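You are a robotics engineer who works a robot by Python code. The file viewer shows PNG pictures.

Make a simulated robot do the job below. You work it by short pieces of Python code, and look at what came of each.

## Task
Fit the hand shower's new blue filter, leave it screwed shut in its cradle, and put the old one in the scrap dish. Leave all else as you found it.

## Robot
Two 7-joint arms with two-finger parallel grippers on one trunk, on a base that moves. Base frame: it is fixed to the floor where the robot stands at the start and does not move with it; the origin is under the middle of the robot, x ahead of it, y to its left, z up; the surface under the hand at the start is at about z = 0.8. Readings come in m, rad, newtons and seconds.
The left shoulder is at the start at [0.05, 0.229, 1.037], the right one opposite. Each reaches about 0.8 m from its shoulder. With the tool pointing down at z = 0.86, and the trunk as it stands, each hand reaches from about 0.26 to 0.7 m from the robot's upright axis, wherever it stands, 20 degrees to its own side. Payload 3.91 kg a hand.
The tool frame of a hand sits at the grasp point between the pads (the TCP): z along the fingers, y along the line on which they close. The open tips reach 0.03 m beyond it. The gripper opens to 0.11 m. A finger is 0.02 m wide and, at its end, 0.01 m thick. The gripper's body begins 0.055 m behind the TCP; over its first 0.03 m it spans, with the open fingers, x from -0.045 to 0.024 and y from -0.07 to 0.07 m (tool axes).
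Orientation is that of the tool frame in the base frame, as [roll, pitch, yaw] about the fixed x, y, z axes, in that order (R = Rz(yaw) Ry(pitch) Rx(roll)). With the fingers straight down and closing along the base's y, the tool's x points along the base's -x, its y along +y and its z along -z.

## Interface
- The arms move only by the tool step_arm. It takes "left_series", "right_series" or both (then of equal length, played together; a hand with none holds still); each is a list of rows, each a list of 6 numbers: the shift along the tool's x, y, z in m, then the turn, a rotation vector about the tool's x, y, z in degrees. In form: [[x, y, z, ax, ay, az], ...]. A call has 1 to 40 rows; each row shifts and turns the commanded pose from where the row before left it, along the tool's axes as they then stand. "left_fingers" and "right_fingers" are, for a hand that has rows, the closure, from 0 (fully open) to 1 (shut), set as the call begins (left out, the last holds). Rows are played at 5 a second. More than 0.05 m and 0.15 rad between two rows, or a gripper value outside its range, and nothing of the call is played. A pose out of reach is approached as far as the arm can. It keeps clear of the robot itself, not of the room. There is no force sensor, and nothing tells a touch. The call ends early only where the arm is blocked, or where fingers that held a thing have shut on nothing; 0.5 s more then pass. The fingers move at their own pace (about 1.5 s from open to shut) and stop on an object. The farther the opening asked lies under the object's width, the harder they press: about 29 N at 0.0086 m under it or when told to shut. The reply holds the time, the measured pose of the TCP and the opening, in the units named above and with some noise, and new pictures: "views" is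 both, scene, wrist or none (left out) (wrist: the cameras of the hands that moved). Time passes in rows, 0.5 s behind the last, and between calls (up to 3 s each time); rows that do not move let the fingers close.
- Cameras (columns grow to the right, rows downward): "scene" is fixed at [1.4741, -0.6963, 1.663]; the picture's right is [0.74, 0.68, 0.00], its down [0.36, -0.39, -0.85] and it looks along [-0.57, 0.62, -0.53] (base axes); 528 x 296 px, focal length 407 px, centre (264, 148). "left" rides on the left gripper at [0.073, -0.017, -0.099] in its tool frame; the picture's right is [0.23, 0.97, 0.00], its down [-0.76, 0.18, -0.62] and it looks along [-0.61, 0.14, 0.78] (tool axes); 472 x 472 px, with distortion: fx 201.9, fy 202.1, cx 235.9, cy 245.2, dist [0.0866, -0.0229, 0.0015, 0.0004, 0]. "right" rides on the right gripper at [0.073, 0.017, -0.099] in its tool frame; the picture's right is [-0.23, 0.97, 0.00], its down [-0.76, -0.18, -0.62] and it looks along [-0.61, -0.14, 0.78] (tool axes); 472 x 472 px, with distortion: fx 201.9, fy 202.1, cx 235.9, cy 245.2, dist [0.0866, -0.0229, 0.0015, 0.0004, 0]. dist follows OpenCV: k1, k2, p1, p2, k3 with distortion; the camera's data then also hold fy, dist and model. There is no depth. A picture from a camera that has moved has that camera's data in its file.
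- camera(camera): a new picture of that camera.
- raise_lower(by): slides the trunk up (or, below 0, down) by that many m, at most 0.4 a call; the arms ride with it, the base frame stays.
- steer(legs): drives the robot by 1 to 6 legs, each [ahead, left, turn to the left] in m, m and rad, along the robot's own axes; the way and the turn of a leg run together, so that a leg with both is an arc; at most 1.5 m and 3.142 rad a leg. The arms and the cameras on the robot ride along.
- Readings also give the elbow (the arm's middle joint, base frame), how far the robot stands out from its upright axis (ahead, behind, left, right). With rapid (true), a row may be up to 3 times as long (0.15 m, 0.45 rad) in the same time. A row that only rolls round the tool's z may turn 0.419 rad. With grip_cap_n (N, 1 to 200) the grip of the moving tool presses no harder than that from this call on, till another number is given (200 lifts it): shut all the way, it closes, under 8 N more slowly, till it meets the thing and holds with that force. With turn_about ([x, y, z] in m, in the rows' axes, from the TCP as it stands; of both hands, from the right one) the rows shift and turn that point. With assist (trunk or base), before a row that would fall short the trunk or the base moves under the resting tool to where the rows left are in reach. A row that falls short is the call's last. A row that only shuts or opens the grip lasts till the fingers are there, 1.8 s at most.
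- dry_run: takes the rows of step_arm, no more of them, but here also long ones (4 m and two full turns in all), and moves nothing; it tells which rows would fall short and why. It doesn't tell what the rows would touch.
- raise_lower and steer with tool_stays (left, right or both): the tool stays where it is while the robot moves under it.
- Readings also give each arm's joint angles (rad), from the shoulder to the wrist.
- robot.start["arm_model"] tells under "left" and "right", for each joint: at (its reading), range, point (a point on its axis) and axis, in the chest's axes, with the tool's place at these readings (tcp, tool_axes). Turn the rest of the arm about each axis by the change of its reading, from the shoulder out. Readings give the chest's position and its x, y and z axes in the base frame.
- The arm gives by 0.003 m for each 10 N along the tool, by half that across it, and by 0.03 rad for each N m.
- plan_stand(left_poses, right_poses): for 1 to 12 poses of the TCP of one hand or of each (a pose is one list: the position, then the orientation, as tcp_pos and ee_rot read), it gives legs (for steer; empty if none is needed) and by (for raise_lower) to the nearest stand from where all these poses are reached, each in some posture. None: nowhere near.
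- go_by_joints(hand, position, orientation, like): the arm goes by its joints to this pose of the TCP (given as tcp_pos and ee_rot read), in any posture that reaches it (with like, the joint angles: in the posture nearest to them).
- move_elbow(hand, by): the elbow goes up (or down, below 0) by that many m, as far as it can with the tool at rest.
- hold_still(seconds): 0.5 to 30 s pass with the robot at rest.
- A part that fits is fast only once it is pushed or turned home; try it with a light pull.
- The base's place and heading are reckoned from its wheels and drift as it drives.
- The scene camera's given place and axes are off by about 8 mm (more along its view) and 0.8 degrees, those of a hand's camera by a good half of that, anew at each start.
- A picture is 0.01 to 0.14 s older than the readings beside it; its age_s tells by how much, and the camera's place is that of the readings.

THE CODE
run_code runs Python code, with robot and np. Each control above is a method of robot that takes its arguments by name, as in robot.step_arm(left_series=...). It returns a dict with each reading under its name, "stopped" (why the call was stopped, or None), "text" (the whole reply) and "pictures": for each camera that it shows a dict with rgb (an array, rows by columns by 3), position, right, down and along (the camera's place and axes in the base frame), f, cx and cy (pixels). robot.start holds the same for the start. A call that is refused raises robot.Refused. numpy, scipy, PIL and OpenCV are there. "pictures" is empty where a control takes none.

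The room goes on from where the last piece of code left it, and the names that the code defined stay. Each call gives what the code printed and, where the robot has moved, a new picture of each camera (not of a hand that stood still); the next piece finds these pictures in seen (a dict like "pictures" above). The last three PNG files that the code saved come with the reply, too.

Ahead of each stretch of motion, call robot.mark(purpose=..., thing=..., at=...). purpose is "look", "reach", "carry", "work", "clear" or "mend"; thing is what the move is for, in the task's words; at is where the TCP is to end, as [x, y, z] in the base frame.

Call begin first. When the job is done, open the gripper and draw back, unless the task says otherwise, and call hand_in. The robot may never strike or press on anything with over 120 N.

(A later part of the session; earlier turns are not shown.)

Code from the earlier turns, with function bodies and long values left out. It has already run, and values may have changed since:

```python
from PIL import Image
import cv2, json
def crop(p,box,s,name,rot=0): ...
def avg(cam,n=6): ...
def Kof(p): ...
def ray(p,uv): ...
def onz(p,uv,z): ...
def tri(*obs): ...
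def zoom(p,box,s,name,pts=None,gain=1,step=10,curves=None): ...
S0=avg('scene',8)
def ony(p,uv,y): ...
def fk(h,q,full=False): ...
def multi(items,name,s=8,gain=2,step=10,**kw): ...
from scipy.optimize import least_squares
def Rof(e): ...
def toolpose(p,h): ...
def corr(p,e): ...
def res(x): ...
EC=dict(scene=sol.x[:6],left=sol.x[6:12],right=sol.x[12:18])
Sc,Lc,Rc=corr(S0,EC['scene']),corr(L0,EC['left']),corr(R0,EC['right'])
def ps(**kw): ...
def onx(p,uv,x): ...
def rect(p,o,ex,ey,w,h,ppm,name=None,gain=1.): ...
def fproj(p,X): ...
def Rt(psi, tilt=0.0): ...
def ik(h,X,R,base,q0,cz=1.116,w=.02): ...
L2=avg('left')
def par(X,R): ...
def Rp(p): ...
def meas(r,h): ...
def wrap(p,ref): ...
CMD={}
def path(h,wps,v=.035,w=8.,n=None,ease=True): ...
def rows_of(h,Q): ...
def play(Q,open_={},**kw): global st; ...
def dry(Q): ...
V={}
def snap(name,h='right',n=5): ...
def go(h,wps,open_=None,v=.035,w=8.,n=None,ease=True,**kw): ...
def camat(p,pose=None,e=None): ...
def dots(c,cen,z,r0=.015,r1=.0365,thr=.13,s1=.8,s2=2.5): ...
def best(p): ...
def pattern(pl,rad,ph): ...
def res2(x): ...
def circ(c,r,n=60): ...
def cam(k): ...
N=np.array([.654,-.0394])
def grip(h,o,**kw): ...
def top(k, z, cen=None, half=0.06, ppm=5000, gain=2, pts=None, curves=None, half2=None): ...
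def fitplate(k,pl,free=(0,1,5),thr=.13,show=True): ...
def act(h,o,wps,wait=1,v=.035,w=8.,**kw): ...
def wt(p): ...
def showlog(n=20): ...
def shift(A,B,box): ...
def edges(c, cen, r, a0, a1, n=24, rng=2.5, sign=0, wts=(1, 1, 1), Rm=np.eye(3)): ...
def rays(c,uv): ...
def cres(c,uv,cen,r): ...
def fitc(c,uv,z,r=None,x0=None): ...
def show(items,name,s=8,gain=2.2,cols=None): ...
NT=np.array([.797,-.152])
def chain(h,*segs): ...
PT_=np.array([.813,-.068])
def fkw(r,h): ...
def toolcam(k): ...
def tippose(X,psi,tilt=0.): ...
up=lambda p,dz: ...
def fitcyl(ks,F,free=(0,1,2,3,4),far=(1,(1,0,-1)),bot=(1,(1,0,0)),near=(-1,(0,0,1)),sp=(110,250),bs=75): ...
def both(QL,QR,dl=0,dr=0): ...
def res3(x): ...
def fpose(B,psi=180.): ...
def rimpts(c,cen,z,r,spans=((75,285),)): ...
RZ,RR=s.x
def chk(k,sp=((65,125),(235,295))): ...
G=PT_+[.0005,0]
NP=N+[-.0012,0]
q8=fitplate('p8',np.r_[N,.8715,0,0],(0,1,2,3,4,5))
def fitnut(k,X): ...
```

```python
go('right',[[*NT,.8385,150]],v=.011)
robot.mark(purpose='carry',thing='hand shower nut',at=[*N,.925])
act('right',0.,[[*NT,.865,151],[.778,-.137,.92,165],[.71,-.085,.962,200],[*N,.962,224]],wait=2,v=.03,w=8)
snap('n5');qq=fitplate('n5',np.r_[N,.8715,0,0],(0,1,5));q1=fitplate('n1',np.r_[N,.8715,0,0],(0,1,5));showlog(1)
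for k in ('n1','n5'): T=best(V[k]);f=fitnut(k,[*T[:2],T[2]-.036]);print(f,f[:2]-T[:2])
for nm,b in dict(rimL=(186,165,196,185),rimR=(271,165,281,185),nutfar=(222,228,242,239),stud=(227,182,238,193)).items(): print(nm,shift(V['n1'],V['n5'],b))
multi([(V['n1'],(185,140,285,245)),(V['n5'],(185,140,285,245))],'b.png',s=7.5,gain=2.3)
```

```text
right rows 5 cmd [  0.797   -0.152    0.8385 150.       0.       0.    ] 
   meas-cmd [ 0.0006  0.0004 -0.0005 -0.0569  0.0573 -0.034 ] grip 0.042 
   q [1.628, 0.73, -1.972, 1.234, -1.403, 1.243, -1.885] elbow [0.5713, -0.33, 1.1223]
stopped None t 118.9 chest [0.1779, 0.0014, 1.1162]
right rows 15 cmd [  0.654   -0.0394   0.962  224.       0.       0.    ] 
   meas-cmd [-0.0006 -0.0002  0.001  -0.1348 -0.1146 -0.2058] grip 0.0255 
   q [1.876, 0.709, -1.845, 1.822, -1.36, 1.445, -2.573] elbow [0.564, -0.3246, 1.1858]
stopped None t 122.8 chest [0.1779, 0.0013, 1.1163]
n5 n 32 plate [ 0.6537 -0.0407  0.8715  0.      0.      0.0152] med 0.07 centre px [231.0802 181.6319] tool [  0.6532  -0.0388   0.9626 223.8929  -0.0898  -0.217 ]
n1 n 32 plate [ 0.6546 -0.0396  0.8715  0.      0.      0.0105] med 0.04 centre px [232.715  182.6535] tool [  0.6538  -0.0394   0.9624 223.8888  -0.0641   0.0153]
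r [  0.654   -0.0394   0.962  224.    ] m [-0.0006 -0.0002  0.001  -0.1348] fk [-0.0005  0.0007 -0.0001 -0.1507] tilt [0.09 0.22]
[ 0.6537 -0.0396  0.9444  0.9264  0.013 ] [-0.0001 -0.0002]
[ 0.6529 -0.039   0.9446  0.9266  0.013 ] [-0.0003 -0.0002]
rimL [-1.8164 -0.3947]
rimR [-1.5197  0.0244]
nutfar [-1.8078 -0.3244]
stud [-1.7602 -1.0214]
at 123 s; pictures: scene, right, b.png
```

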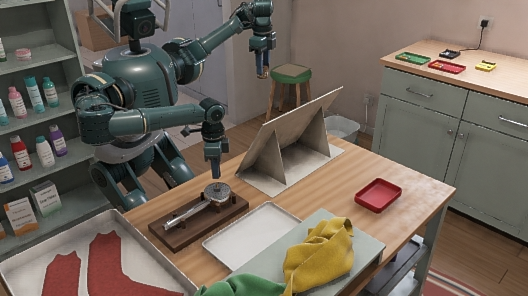

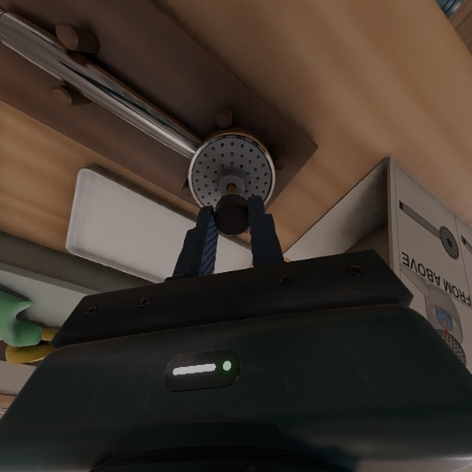

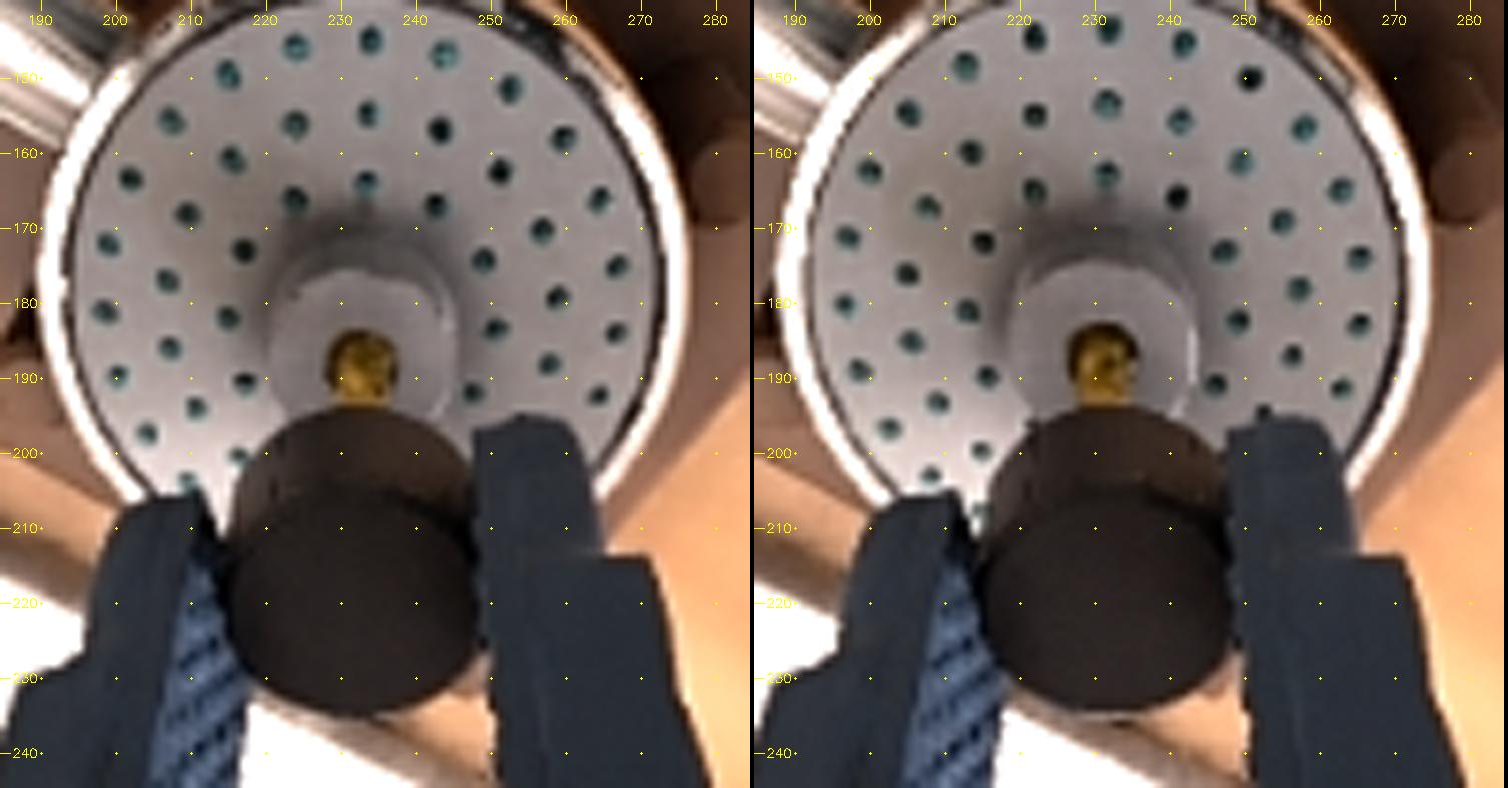

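```python
NS=N+[.0009,-.0012]
go('right',[[*NS,.934,224]],v=.01)
snap('n6');qq=fitplate('n6',np.r_[N,.8715,0,0],(0,1,5));T=best(V['n6']);d=qq[:2]+[.0003,.0004]-(T[:2]+[-.0003,-.0002]);print('off',d)
assert np.linalg.norm(d)<.002
NS=NS+.7*d
go('right',[[*NS,.931,224],[*NS,.9235,224]],v=.003)
snap('n7');qq=fitplate('n7',np.r_[N,.8715,0,0],(0,1,2,5));showlog(2)
multi([(V['g5'],(180,150,290,270)),(V['n7'],(180,150,290,270))],'b.png',s=6,gain=2.5)
```

```text
right rows 5 cmd [  0.6549  -0.0406   0.934  224.       0.       0.    ] 
   meas-cmd [ 0.0011 -0.0009  0.0003 -0.1921 -0.1146 -0.3204] grip 0.0255 
   q [1.826, 0.712, -1.868, 1.822, -1.412, 1.398, -2.571] elbow [0.5681, -0.322, 1.1752]
stopped None t 124.0 chest [0.1779, 0.0014, 1.1163]
n6 n 27 plate [ 0.6542 -0.0409  0.8715  0.      0.      0.0153] med 0.05 centre px [234.073  192.3792] tool [  0.6563  -0.0411   0.9348 223.7888  -0.0412  -0.2192]
off [-0.0016  0.0009]
right rows 6 cmd [  0.6538  -0.04     0.9235 224.       0.       0.    ] 
   meas-cmd [ 0.0007  0.0002  0.0018 -0.1921  0.     -0.3204] grip 0.0255 
   q [1.808, 0.71, -1.874, 1.829, -1.429, 1.382, -2.562] elbow [0.5681, -0.3229, 1.1693]
stopped None t 125.3 chest [0.1776, 0.0015, 1.1163]
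n7 n 26 plate [ 0.6543 -0.04    0.8717  0.      0.      0.0148] med 0.07 centre px [232.2281 198.7047] tool [  0.6544  -0.0397   0.9256 223.8174   0.0038  -0.2035]
r [  0.6549  -0.0406   0.934  224.    ] m [ 0.0011 -0.0009  0.0003 -0.1921] fk [ 0.0016  0.      0.0008 -0.2774] tilt [0.16 0.19]
r [  0.6538  -0.04     0.9235 224.    ] m [ 0.0007  0.0002  0.0018 -0.1921] fk [ 0.0005  0.0004  0.0021 -0.185 ] tilt [0.22 0.18]
at 125 s; pictures: scene, right, b.png
```

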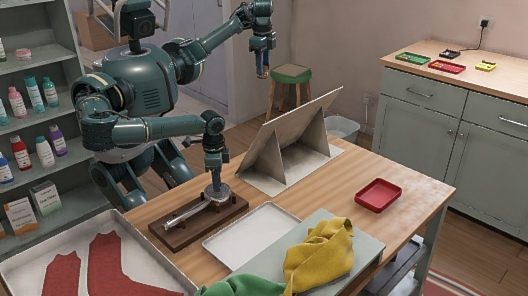

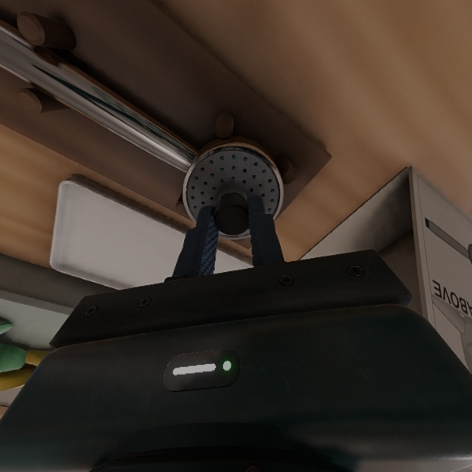

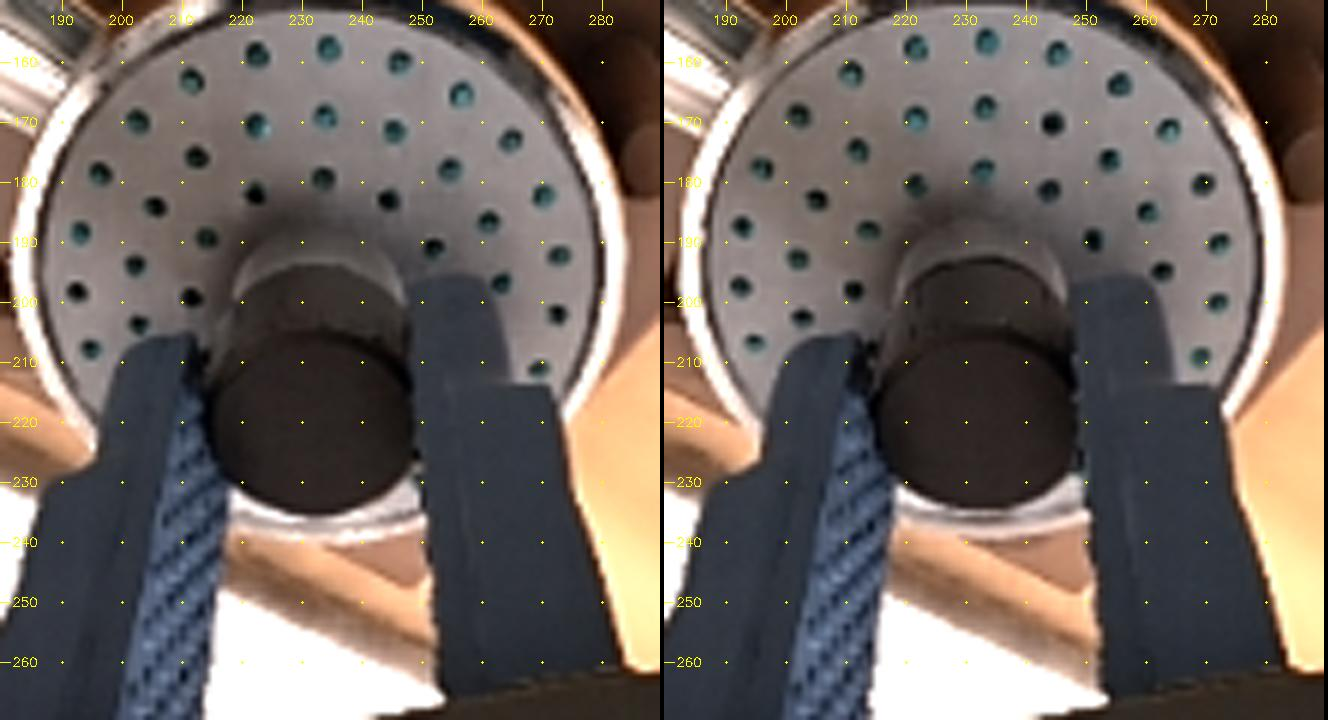

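```python
robot.mark(purpose='work',thing='hand shower nut',at=[*NS,.92])
go('right',[[*NS,.9227,-76]],w=15)
snap('s1');qq=fitplate('s1',np.r_[N,.8715,0,0],(0,1,2,5));showlog(1)
def nutgap(k):
    # height of the nut's top over the plate, taking both as concentric
    c=cam(k);q=fitplate(k,np.r_[N,.8715,0,0],(0,1,2,5),show=False);T=best(V[k])
    e=edges(c,[*T[:2],T[2]-.018],.013,140,220,sign=1,rng=3)
    s=least_squares(lambda x:cres(c,e,[*q[:2],x[0]],.013),[T[2]-.018],loss='cauchy',f_scale=.3)
    return round(s.x[0]-q[2],4),round(T[2]-q[2],4),round(T[2],4),round(float(np.degrees(q[5])),2)
for k in ('g0','g1','g2','g3','g4','g5','g6','n7','s1'): print(k,nutgap(k))
multi([(V['n7'],(180,150,290,270)),(V['s1'],(180,150,290,270))],'b.png',s=6,gain=2.5)
```

```text
right rows 23 cmd [  0.6538  -0.04     0.9227 -76.       0.       0.    ] 
   meas-cmd [ 0.0004 -0.0005  0.0014 -0.4326 -0.      0.2058] grip 0.0255 
   q [2.07, 0.6, -2.227, 1.831, -1.237, 1.145, 2.621] elbow [0.5575, -0.3011, 1.2333]
stopped None t 130.3 chest [0.1777, 0.0015, 1.1166]
s1 n 25 plate [ 0.6544 -0.0406  0.8711  0.      0.      0.0012] med 0.09 centre px [233.093  199.0842] tool [  0.6546  -0.0404   0.9242 -76.4357   0.0277   0.1286]
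r [  0.6538  -0.04     0.9227 -76.    ] m [ 0.0004 -0.0005  0.0014 -0.4326] fk [ 0.0005  0.      0.0019 -0.3546] tilt [ 0.04 -0.13]
g0 (np.float64(0.0304), np.float64(0.0483), np.float64(0.9199), 0.15)
g1 (np.float64(0.0304), np.float64(0.0485), np.float64(0.9198), 0.71)
g2 (np.float64(0.0313), np.float64(0.0493), np.float64(0.9203), 0.75)
g3 (np.float64(0.0321), np.float64(0.0496), np.float64(0.9223), 0.31)
g4 (np.float64(0.0326), np.float64(0.0507), np.float64(0.9248), 0.63)
g5 (np.float64(0.0335), np.float64(0.0519), np.float64(0.9256), 0.45)
g6 (np.float64(0.0371), np.float64(0.0561), np.float64(0.927), 0.65)
n7 (np.float64(0.0346), np.float64(0.0538), np.float64(0.9256), 0.85)
s1 (np.float64(0.0343), np.float64(0.0531), np.float64(0.9242), 0.07)
at 130 s; pictures: scene, right, b.png
```

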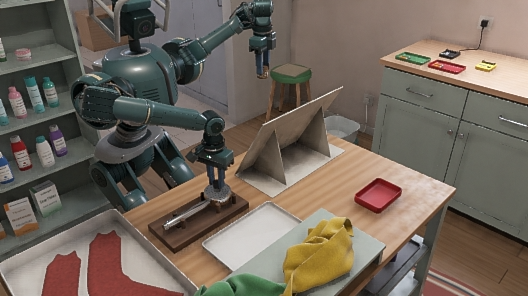

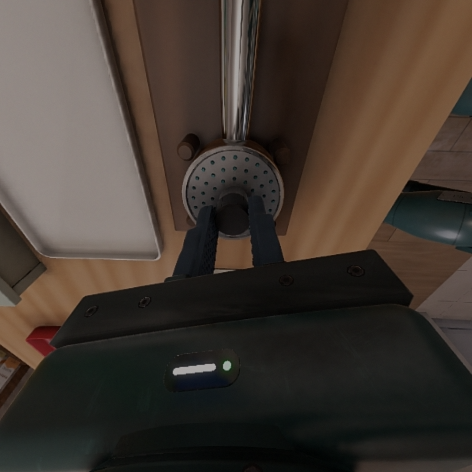

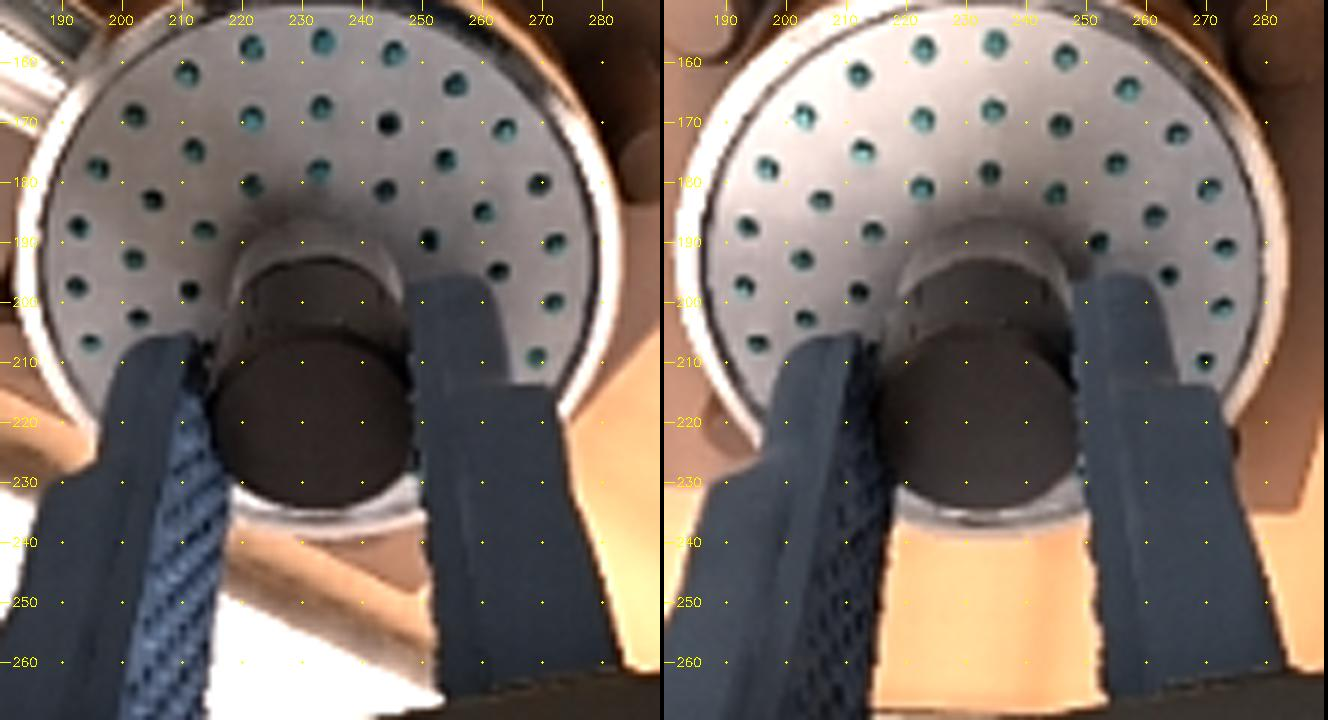

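```python
NS=np.array([.6536,-.0399]);zg=.9232;wound=300
for i in (2,3):
    robot.mark(purpose='work',thing='hand shower nut',at=[*NS,zg-.0015])
    act('right',.040,[[*NS,zg,224]],w=23)
    act('right',0.,[[*NS,zg-.0015,-76]],wait=2,w=17);wound+=300;zg-=.00083
    k=f's{i}';snap(k);g=nutgap(k);print(k,wound,g);showlog(1)
    if g[0]>.0342-.0005*(i-1) or g[0]<.0312: break
multi([(V['g0'],(180,150,290,270)),(V[k],(180,150,290,270))],'b.png',s=6,gain=2.5)
```

```text
right rows 17 cmd [  0.6536  -0.0399   0.9232 224.       0.       0.    ] 
   meas-cmd [ 0.0001 -0.0005  0.0007  0.0944 -0.1719  0.0233] grip 0.0407 
   q [1.806, 0.71, -1.873, 1.831, -1.435, 1.384, -2.564] elbow [0.5691, -0.3218, 1.1679]
stopped None t 134.3 chest [0.1773, 0.0013, 1.1157]
right rows 22 cmd [  0.6536  -0.0399   0.9217 -76.       0.       0.    ] 
   meas-cmd [ 0.0012 -0.0013  0.0015 -0.4899 -0.1146 -0.034 ] grip 0.0258 
   q [2.065, 0.602, -2.224, 1.831, -1.243, 1.148, 2.627] elbow [0.5618, -0.3011, 1.2302]
stopped None t 139.5 chest [0.1779, 0.0017, 1.1161]
s2 600 (np.float64(0.0334), np.float64(0.0517), np.float64(0.9234), -0.17)
r [  0.6536  -0.0399   0.9217 -76.    ] m [ 0.0012 -0.0013  0.0015 -0.4899] fk [ 0.0009 -0.0007  0.0013 -0.5901] tilt [-0.11 -0.04]
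right rows 17 cmd [  0.6536  -0.0399   0.9224 224.       0.       0.    ] 
   meas-cmd [ 0.0002  0.0011 -0.0006  0.0371  0.0573 -0.034 ] grip 0.0401 
   q [1.813, 0.705, -1.89, 1.829, -1.431, 1.37, -2.566] elbow [0.5687, -0.3232, 1.1696]
stopped None t 143.5 chest [0.1781, 0.0016, 1.1157]
right rows 22 cmd [  0.6536  -0.0399   0.9209 -76.       0.       0.    ] 
   meas-cmd [ 0.0013  0.0007  0.0002 -0.6618  0.      0.034 ] grip 0.0257 
   q [2.063, 0.599, -2.225, 1.829, -1.243, 1.143, 2.625] elbow [0.5605, -0.3007, 1.2305]
stopped None t 148.7 chest [0.1778, 0.0018, 1.1157]
s3 900 (np.float64(0.0327), np.float64(0.0501), np.float64(0.9211), -0.35)
r [  0.6536  -0.0399   0.9209 -76.    ] m [ 0.0013  0.0007  0.0002 -0.6618] fk [ 0.0012  0.0004  0.0008 -0.4504] tilt [ 0.02 -0.07]
at 149 s; pictures: scene, b.png
```

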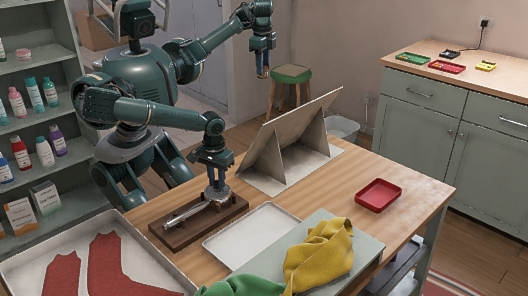

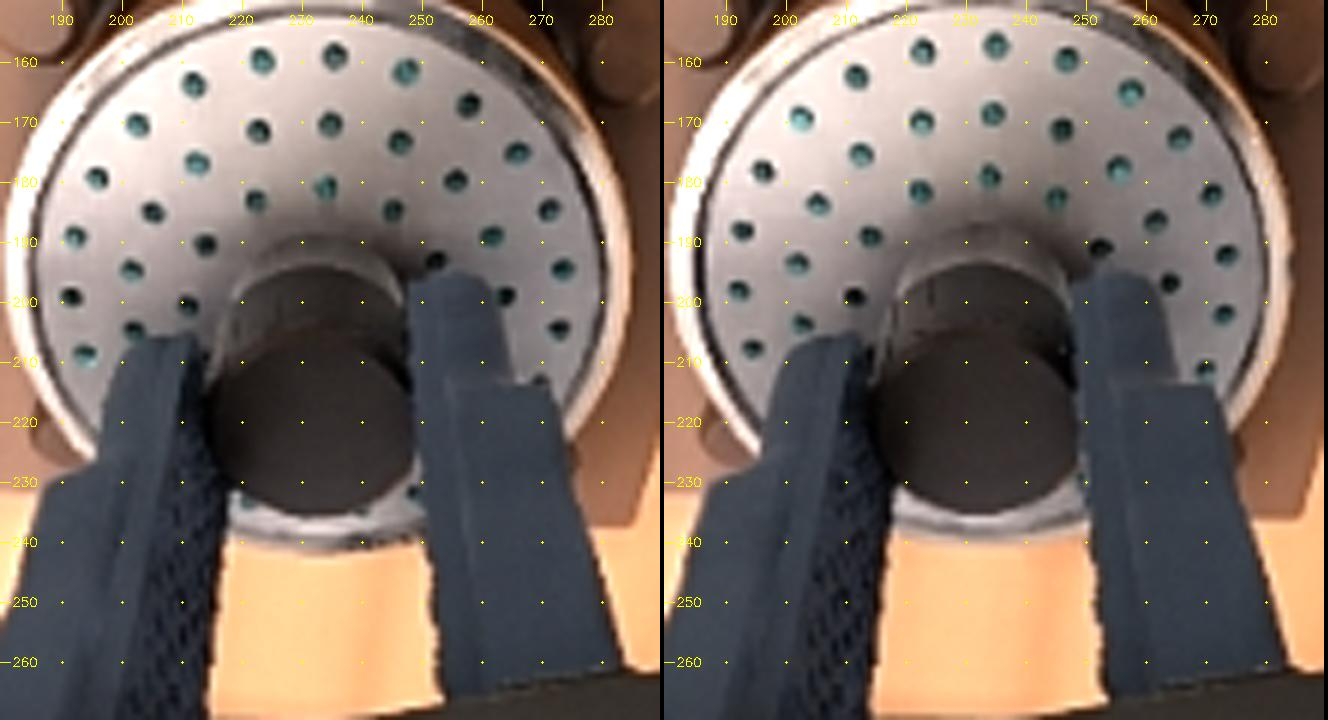

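```python
zg=.9212
robot.mark(purpose='work',thing='hand shower nut',at=[*NS,.9195])
act('right',.040,[[*NS,zg,224]],w=23)
act('right',0.,[[*NS,zg-.0012,-76]],wait=2,w=17);wound+=300
snap('s4');print(wound,nutgap('s4'));showlog(1)
def scenechk():
    S=avg('scene',5);print('handle end, board corners',[shift(S0,S,b).round(2) for b in [(160,218,172,232),(240,196,252,212),(168,242,180,256),(143,219,155,233)]]);return S
S9=scenechk()
multi([(V['g0'],(180,150,290,270)),(V['s4'],(180,150,290,270))],'b.png',s=6,gain=2.5)
```

```text
right rows 17 cmd [  0.6536  -0.0399   0.9212 224.       0.       0.    ] 
   meas-cmd [-0.0007 -0.0006 -0.0004  0.0944  0.2865  0.034 ] grip 0.0397 
   q [1.819, 0.707, -1.901, 1.833, -1.429, 1.36, -2.566] elbow [0.5681, -0.3246, 1.1698]
stopped None t 152.8 chest [0.1781, 0.0016, 1.1156]
right rows 22 cmd [  0.6536  -0.0399   0.92   -76.       0.       0.    ] 
   meas-cmd [ 0.0003 -0.0015  0.0001 -0.2034  0.0573 -0.0913] grip 0.0259 
   q [2.053, 0.606, -2.217, 1.829, -1.25, 1.147, 2.62] elbow [0.5623, -0.3008, 1.2268]
stopped None t 157.8 chest [0.1781, 0.0011, 1.1168]
1200 (np.float64(0.0318), np.float64(0.0486), np.float64(0.9206), 0.05)
r [  0.6536  -0.0399   0.92   -76.    ] m [ 0.0003 -0.0015  0.0001 -0.2034] fk [ 0.0012 -0.0003  0.0012 -0.171 ] tilt [0.09 0.07]
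handle end, board corners [array([-0.13,  0.04]), array([-0.  , -0.02]), array([ 0.01, -0.01]), array([-0.04, -0.01])]
at 158 s; pictures: scene, b.png
```

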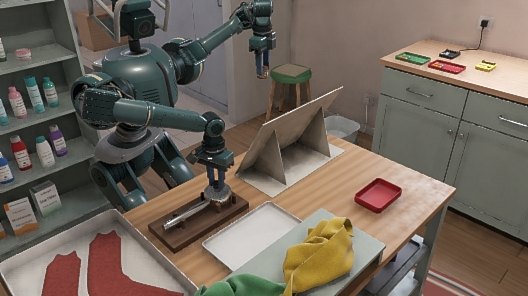

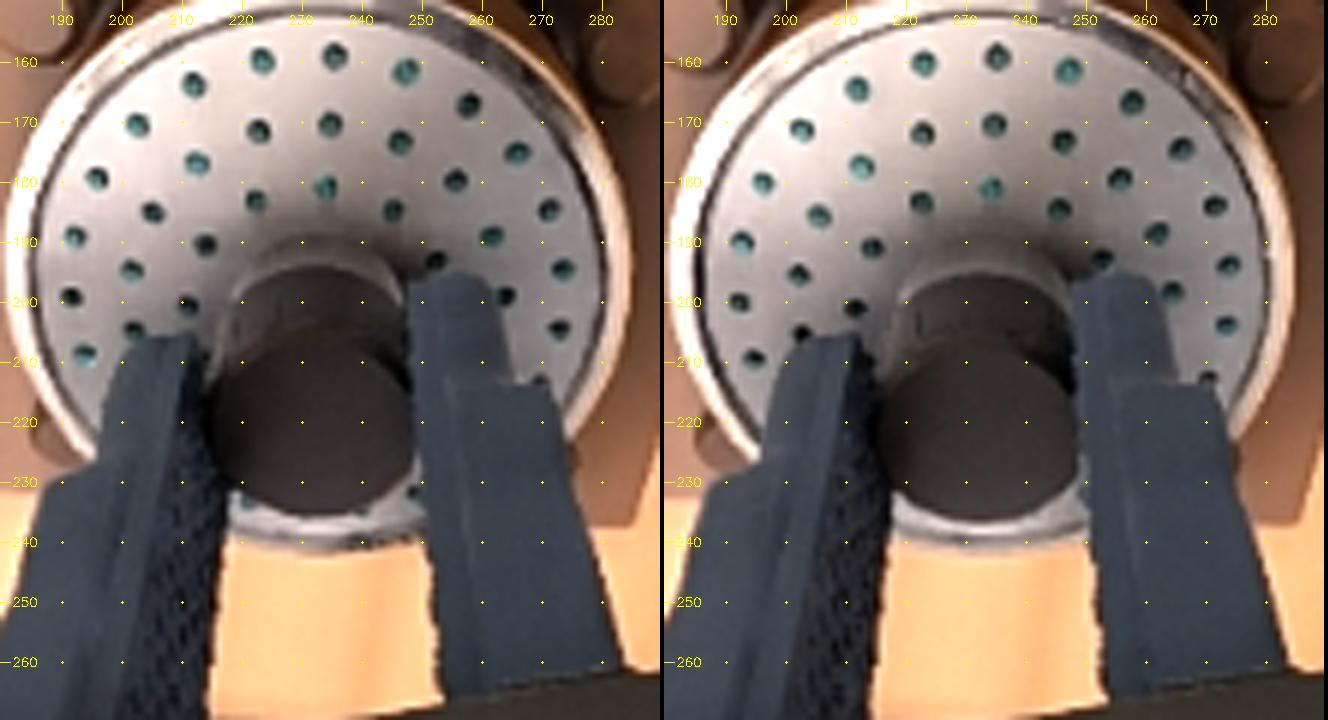

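```python
zg=.9205
robot.mark(purpose='work',thing='hand shower nut',at=[*NS,.9192])
act('right',.040,[[*NS,zg,224]],w=23)
act('right',0.,[[*NS,zg-.001,44]],wait=2,w=12);wound+=180
snap('s5');print(wound,nutgap('s5'));showlog(2);S9=scenechk()
multi([(V['s4'],(195,170,275,250)),(V['s5'],(195,170,275,250))],'b.png',s=9,gain=3)
```

```text
right rows 17 cmd [  0.6536  -0.0399   0.9205 224.       0.       0.    ] 
   meas-cmd [ 0.0017 -0.0002 -0.0013  0.0944  0.1719 -0.1485] grip 0.0397 
   q [1.805, 0.709, -1.892, 1.831, -1.44, 1.361, -2.564] elbow [0.5706, -0.3243, 1.1662]
stopped None t 161.8 chest [0.1772, 0.0005, 1.1153]
right rows 20 cmd [ 0.6536 -0.0399  0.9195 44.      0.      0.    ] 
   meas-cmd [ 0.0015 -0.0002 -0.0008 -0.6271  0.1146 -0.0913] grip 0.0261 
   q [1.909, 0.67, -2.033, 1.829, -1.368, 1.274, 0.576] elbow [0.5663, -0.3158, 1.1916]
stopped None t 166.4 chest [0.177, 0.0005, 1.1157]
1380 (np.float64(0.0296), np.float64(0.0466), np.float64(0.9181), -0.3)
r [  0.6536  -0.0399   0.9205 224.    ] m [ 0.0017 -0.0002 -0.0013  0.0944] fk [ 0.0011 -0.0002 -0.0029  0.0348] tilt [ 0.24 -0.05]
r [ 0.6536 -0.0399  0.9195 44.    ] m [ 0.0015 -0.0002 -0.0008 -0.6271] fk [ 0.0003 -0.     -0.0029 -0.6309] tilt [-0.13  0.06]
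handle end, board corners [array([-0.1 ,  0.02]), array([-0.02, -0.06]), array([ 0.01, -0.01]), array([-0.04, -0.01])]
at 166 s; pictures: scene, right, b.png
```

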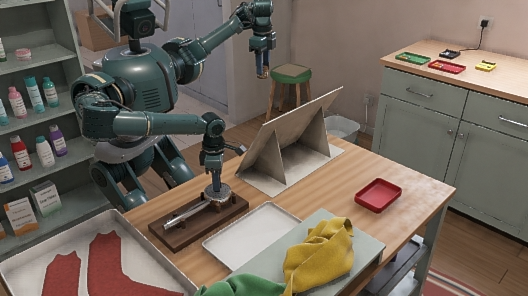

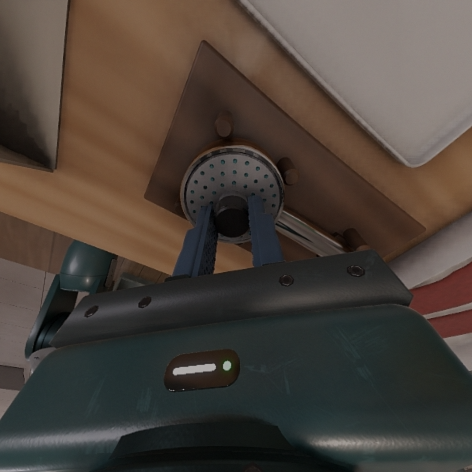

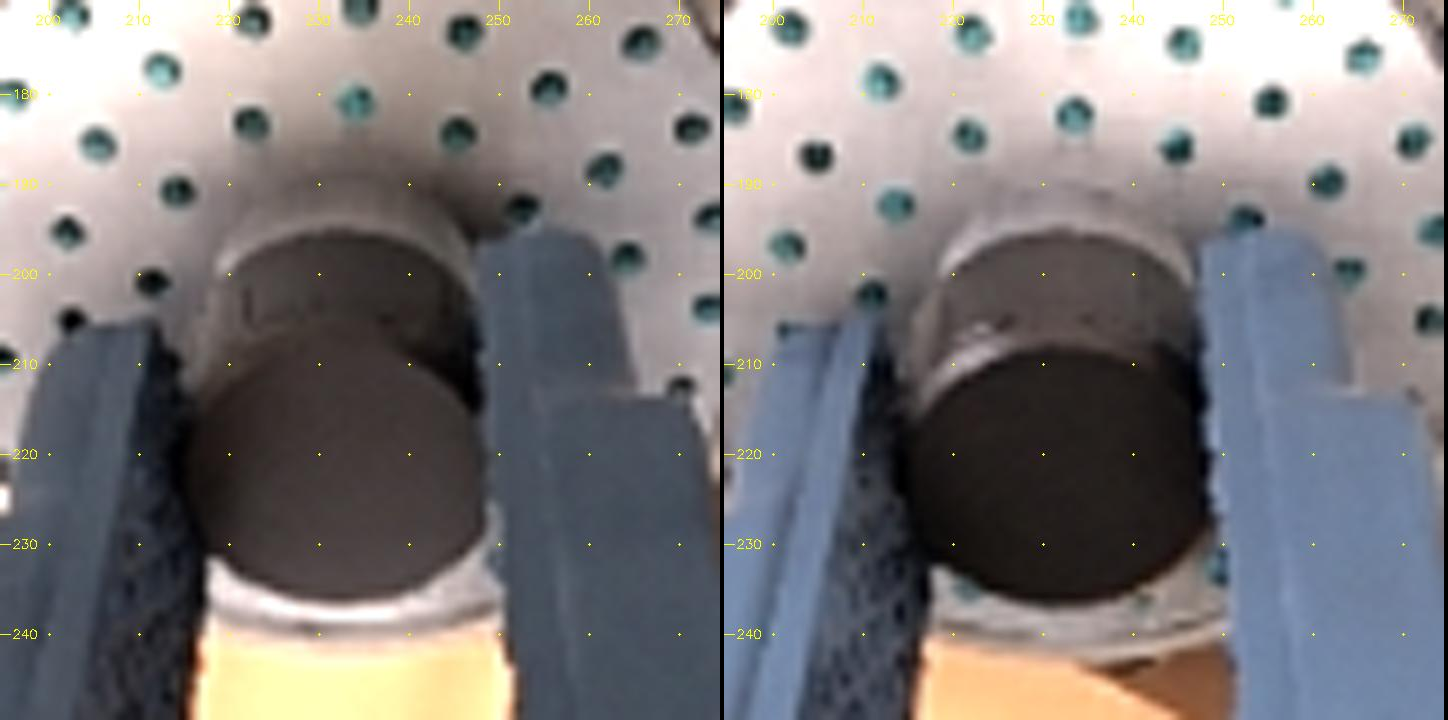

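```python
def cradle_px():
    S=avg('scene',3);return np.array([shift(S0,S,b) for b in [(160,218,172,232),(168,242,180,256),(143,219,155,233)]])
ks=['s5']
for i in range(4):
    go('right',[[*NS,.9195,CMD['right'][3]-30]],w=8,ease=False);wound+=30
    k=f't{i}';snap(k);ks.append(k);lag=best(V[k])[3]-CMD['right'][3];cp=cradle_px()
    print('==',wound,'lag',round(lag,2),nutgap(k),cp.round(2).tolist())
    if lag>.25 or abs(cp[1:]).max()>.3: break
multi([(V[k],(205,180,260,245)) for k in ks],'b.png',s=6,gain=3)
```

```text
right rows 4 cmd [ 0.6536 -0.0399  0.9195 14.      0.      0.    ] 
   meas-cmd [ 0.0009  0.0014 -0.0018 -0.4209  0.1146 -0.0913] grip 0.0261 
   q [1.939, 0.658, -2.072, 1.829, -1.347, 1.248, 1.091] elbow [0.5673, -0.3136, 1.1993]
stopped None t 167.5 chest [0.1779, 0.0007, 1.1162]
== 1410 lag -0.43 (np.float64(0.0299), np.float64(0.0466), np.float64(0.9178), -0.09) [[-0.1, 0.01], [0.0, -0.01], [-0.04, -0.02]]
right rows 4 cmd [  0.6536  -0.0399   0.9195 -16.       0.       0.    ] 
   meas-cmd [ 0.001   0.0015 -0.0019 -0.0428  0.1146 -0.1485] grip 0.0261 
   q [1.97, 0.644, -2.114, 1.827, -1.319, 1.218, 1.597] elbow [0.5642, -0.3117, 1.2061]
stopped None t 168.6 chest [0.1779, 0.0007, 1.1157]
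== 1440 lag 0.0 (np.float64(0.0302), np.float64(0.0469), np.float64(0.9173), -0.11) [[-0.12, 0.03], [0.01, -0.01], [-0.05, -0.01]]
right rows 4 cmd [  0.6536  -0.0399   0.9195 -46.       0.       0.    ] 
   meas-cmd [ 0.0013  0.0017 -0.0021  0.1634  0.      0.1485] grip 0.0256 
   q [2.009, 0.625, -2.162, 1.829, -1.292, 1.183, 2.108] elbow [0.5615, -0.3062, 1.2162]
stopped None t 169.7 chest [0.1775, 0.0009, 1.1149]
== 1470 lag 0.17 (np.float64(0.0306), np.float64(0.0467), np.float64(0.9177), -0.38) [[-0.15, -0.01], [0.01, -0.01], [-0.06, -0.03]]
right rows 4 cmd [  0.6536  -0.0399   0.9195 -76.       0.       0.    ] 
   meas-cmd [ 0.0016  0.001  -0.0016  0.4842  0.1146  0.3777] grip 0.0261 
   q [2.035, 0.611, -2.197, 1.834, -1.278, 1.155, 2.628] elbow [0.5638, -0.3026, 1.2204]
stopped None t 170.8 chest [0.1775, 0.001, 1.1149]
== 1500 lag 0.47 (np.float64(0.0312), np.float64(0.0462), np.float64(0.9179), -0.25) [[-0.37, 0.15], [0.0, -0.0], [-0.05, -0.02]]
at 171 s; pictures: scene, right, b.png
```

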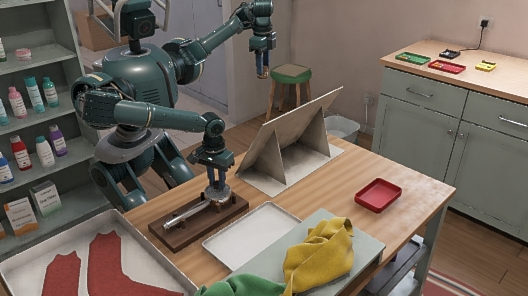

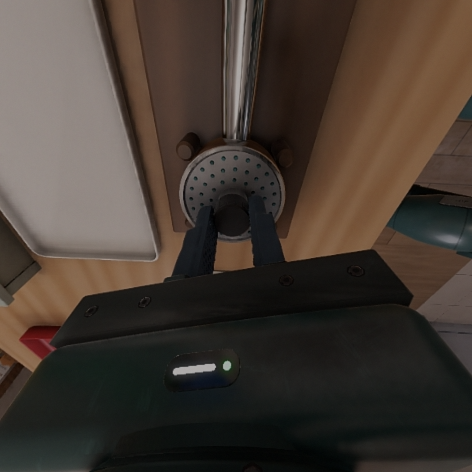

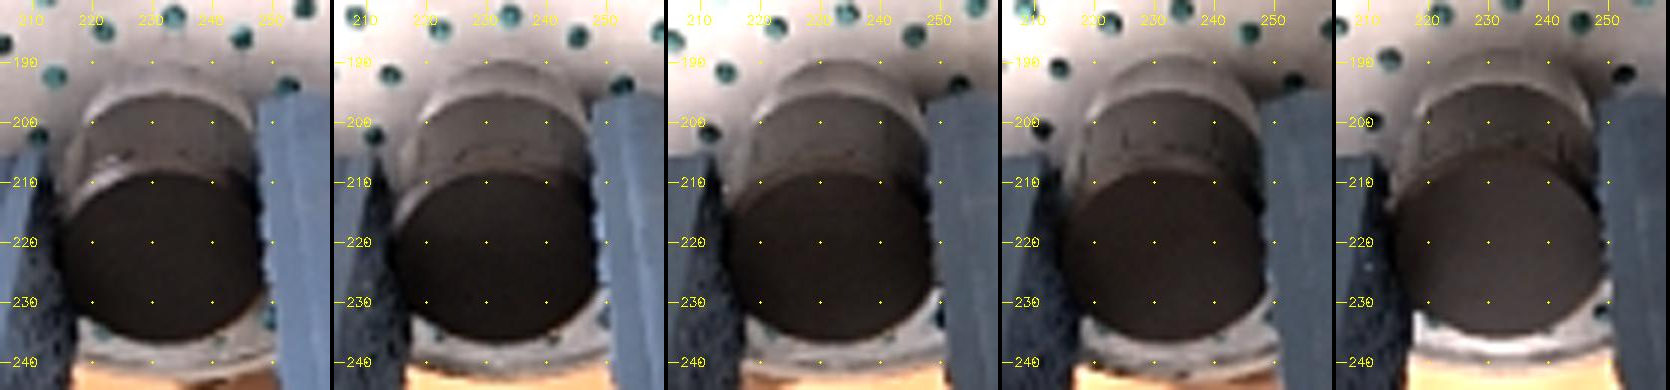

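```python
V['t3']['rgb']=avg('right',16)['rgb']
ims=[]
for k in ks:
    g=V[k]['rgb'][188:218,212:252].mean(2);g=g/np.median(g[10:16,12:28]);g=np.clip((g-.6)/.8*255,0,255).astype(np.uint8)
    ims.append(cv2.resize(g,None,fx=14,fy=8,interpolation=cv2.INTER_CUBIC))
Image.fromarray(np.vstack(ims)).save('a.png')
multi([(V['g0'],(175,135,295,255)),(V['t3'],(175,135,295,255))],'b.png',s=6.5,gain=2.3)
def rimgap(k):
    c=cam(k);q=fitplate(k,np.r_[N,.8715,0,0],(0,1,2,5),show=False);uv=rimpts(c,q[:2],q[2]-.0004,RR,((70,115),(245,280)))
    return fitc(c,uv,q[2]-.0004,RR,q[:2])-q[:2]
for k in ('g0','g1','t1','t3'): print(k,nutgap(k),rimgap(k))
showlog(8)
```

```text
g0 (np.float64(0.0304), np.float64(0.0483), np.float64(0.9199), 0.15) [0.     0.0007]
g1 (np.float64(0.0304), np.float64(0.0485), np.float64(0.9198), 0.71) [-0.0009  0.0007]
t1 (np.float64(0.0302), np.float64(0.0469), np.float64(0.9173), -0.11) [-0.0005  0.001 ]
t3 (np.float64(0.0312), np.float64(0.0463), np.float64(0.9179), -0.26) [0.0007 0.0013]
r [  0.6536  -0.0399   0.9212 224.    ] m [-0.0007 -0.0006 -0.0004  0.0944] fk [ 0.0004 -0.0003 -0.0006  0.1492] tilt [ 0.18 -0.12]
r [  0.6536  -0.0399   0.92   -76.    ] m [ 0.0003 -0.0015  0.0001 -0.2034] fk [ 0.0012 -0.0003  0.0012 -0.171 ] tilt [0.09 0.07]
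r [  0.6536  -0.0399   0.9205 224.    ] m [ 0.0017 -0.0002 -0.0013  0.0944] fk [ 0.0011 -0.0002 -0.0029  0.0348] tilt [ 0.24 -0.05]
r [ 0.6536 -0.0399  0.9195 44.    ] m [ 0.0015 -0.0002 -0.0008 -0.6271] fk [ 0.0003 -0.     -0.0029 -0.6309] tilt [-0.13  0.06]
r [ 0.6536 -0.0399  0.9195 14.    ] m [ 0.0009  0.0014 -0.0018 -0.4209] fk [ 0.0005 -0.0001 -0.0021 -0.4785] tilt [-0.13  0.06]
r [  0.6536  -0.0399   0.9195 -16.    ] m [ 0.001   0.0015 -0.0019 -0.0428] fk [ 0.0006  0.0001 -0.0026 -0.0851] tilt [-0.05  0.17]
r [  0.6536  -0.0399   0.9195 -46.    ] m [ 0.0013  0.0017 -0.0021  0.1634] fk [ 0.001   0.0008 -0.0021  0.2784] tilt [ 0.09 -0.11]
r [  0.6536  -0.0399   0.9195 -76.    ] m [ 0.0016  0.001  -0.0016  0.4842] fk [ 0.0009  0.001  -0.0023  0.4368] tilt [ 0.14 -0.41]
at 171 s; pictures: a.png, b.png
```

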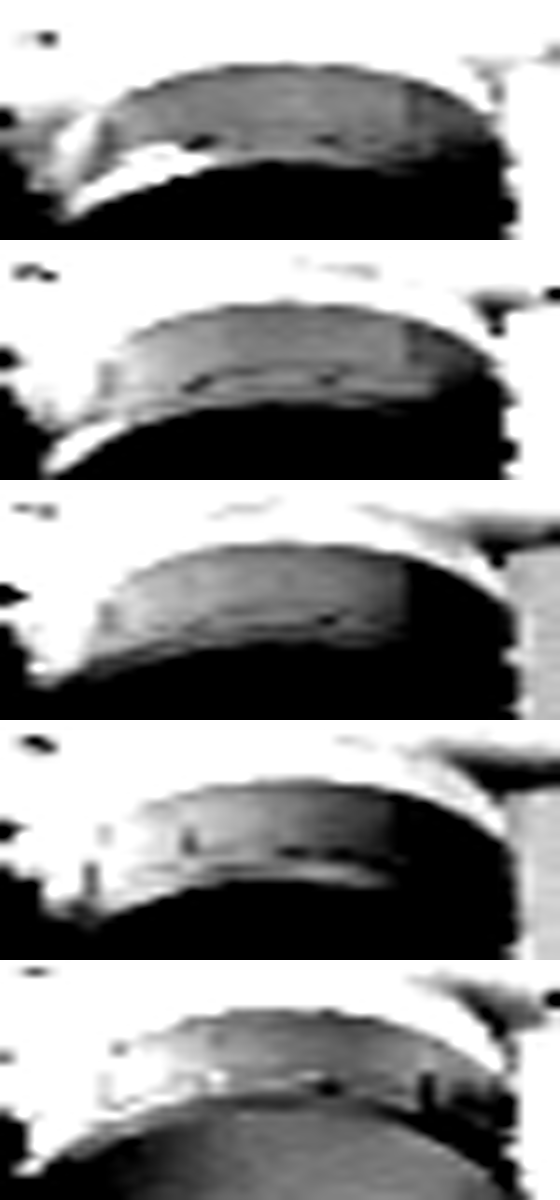

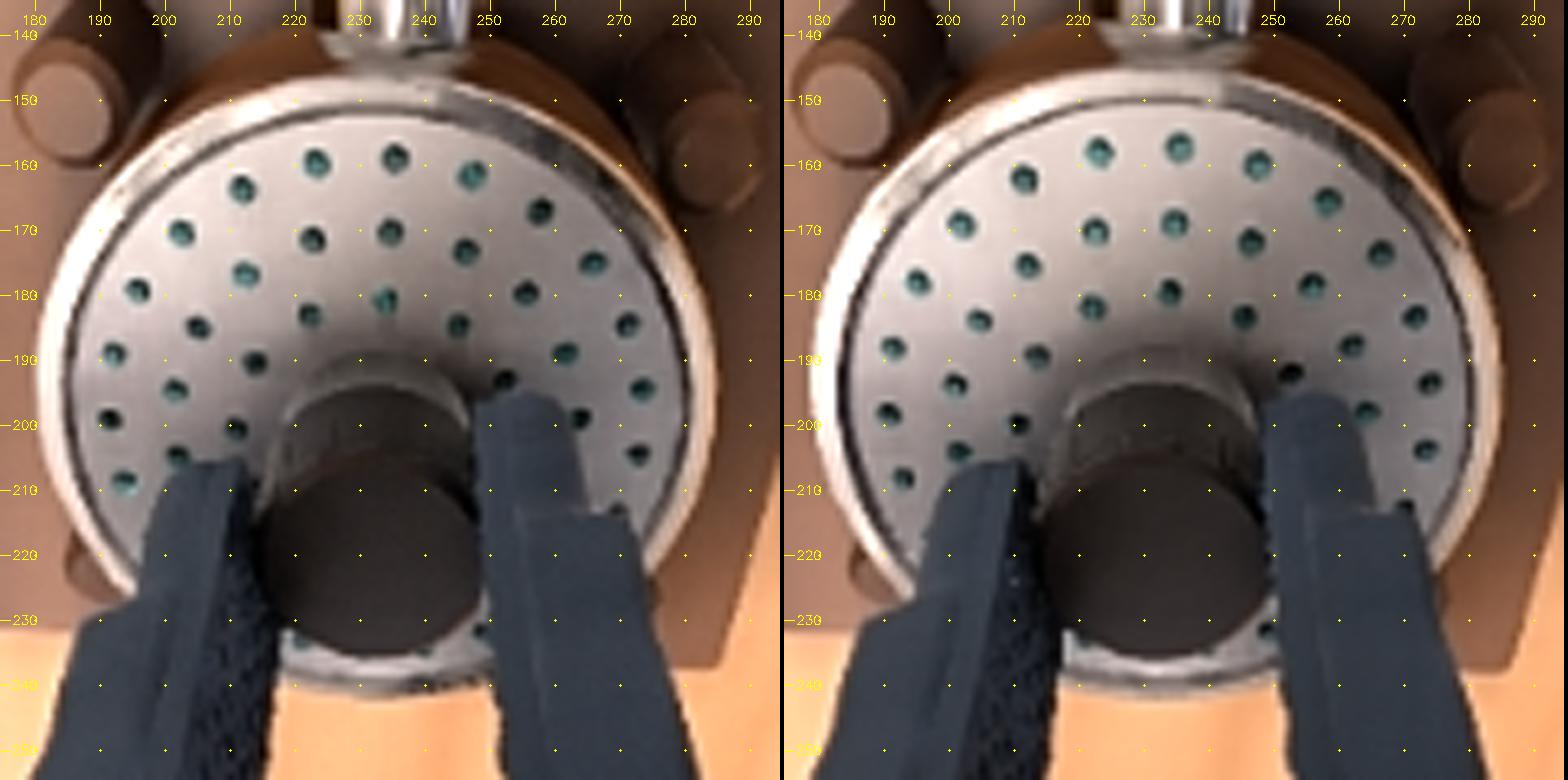

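```python
RP=[.60,-.11,1.15,-35]
robot.mark(purpose='clear',thing='hand shower',at=RP[:3])
act('right',.06,[[*NS,.952,-75]],wait=2,v=.014)
snap('e0');print(fitplate('e0',np.r_[N,.8715,0,0],(0,1,2,3,4,5)))
Q=path('right',[[.645,-.05,1.02,-68],RP],v=.04);dry({'right':Q});play({'right':Q})
snap('e1');S10=scenechk()
multi([(V['a3'],(175,120,295,240)),(V['e0'],(175,120,295,240))],'b.png',s=6.5,gain=2.3)
S10=avg('scene',10);multi([(S0,(155,170,245,240)),(S10,(155,170,245,240))],'c.png',s=8.5,gain=1.3)
print('nut in scene',shift(S0,S10,(210,177,224,193)))
c=cam('o5');print('table corner',onz(c,(359.5,180.5),.8),onz(corr(L2,EC['left']),(380.5,130),.8))
print('card top left',tri((corr(L2,EC['left']),(306.5,274.5)),(Sc,(342.5,86))))
print('cabinet foot',onz(c,(418,193),0),onz(c,(320,245),0),onz(corr(L2,EC['left']),(428,173),0))
Lc2=corr(L2,EC['left']);print('dish',[onz(Lc2,uv,.823) for uv in [(151,253),(192,270),(206,252),(163,234)]])
```

```text
right rows 7 cmd [  0.6536  -0.0399   0.952  -75.       0.       0.    ] 
   meas-cmd [ 0.0002  0.0009 -0.0038 -0.2294 -0.2865 -0.034 ] grip 0.0599 
   q [2.086, 0.623, -2.161, 1.826, -1.22, 1.23, 2.597] elbow [0.5532, -0.3077, 1.2337]
stopped None t 172.9 chest [0.1775, 0.0009, 1.1149]
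e0 n 37 plate [ 0.6552 -0.0405  0.8711  0.0037 -0.0046 -0.0043] med 0.05 centre px [231.8211 186.5826] tool [  0.6539  -0.0394   0.9493 -75.2048  -0.2942  -0.0365]
[ 0.6552 -0.0405  0.8711  0.0037 -0.0046 -0.0043]
every row is in reach
right rows 9 cmd [  0.6   -0.11   1.15 -35.     0.     0.  ] 
   meas-cmd [ 0.0002  0.0002 -0.0017 -0.1796 -0.1719  0.2058] grip 0.0599 
   q [2.435, 0.855, -1.913, 1.862, -0.955, 1.735, 1.843] elbow [0.4856, -0.3817, 1.2791]
stopped None t 175.1 chest [0.1776, 0.0009, 1.1153]
handle end, board corners [array([-0.3 ,  0.16]), array([ 0.  , -0.01]), array([ 0.  , -0.01]), array([-0.01,  0.  ])]
nut in scene [-0.1418  0.2404]
table corner [0.4828 0.6154 0.8   ] [0.4844 0.62   0.8   ]
card top left (array([0.7182, 0.539 , 1.0628]), [0.0014, 0.0014])
cabinet foot [0.4117 1.579  0.    ] [1.0241 1.362  0.    ] [0.3932 1.5724 0.    ]
dish [array([1.0502, 0.2851, 0.823 ]), array([1.0596, 0.424 , 0.823 ]), array([0.9628, 0.4317, 0.823 ]), array([0.9605, 0.2952, 0.823 ])]
at 175 s; pictures: scene, right, b.png, c.png
```

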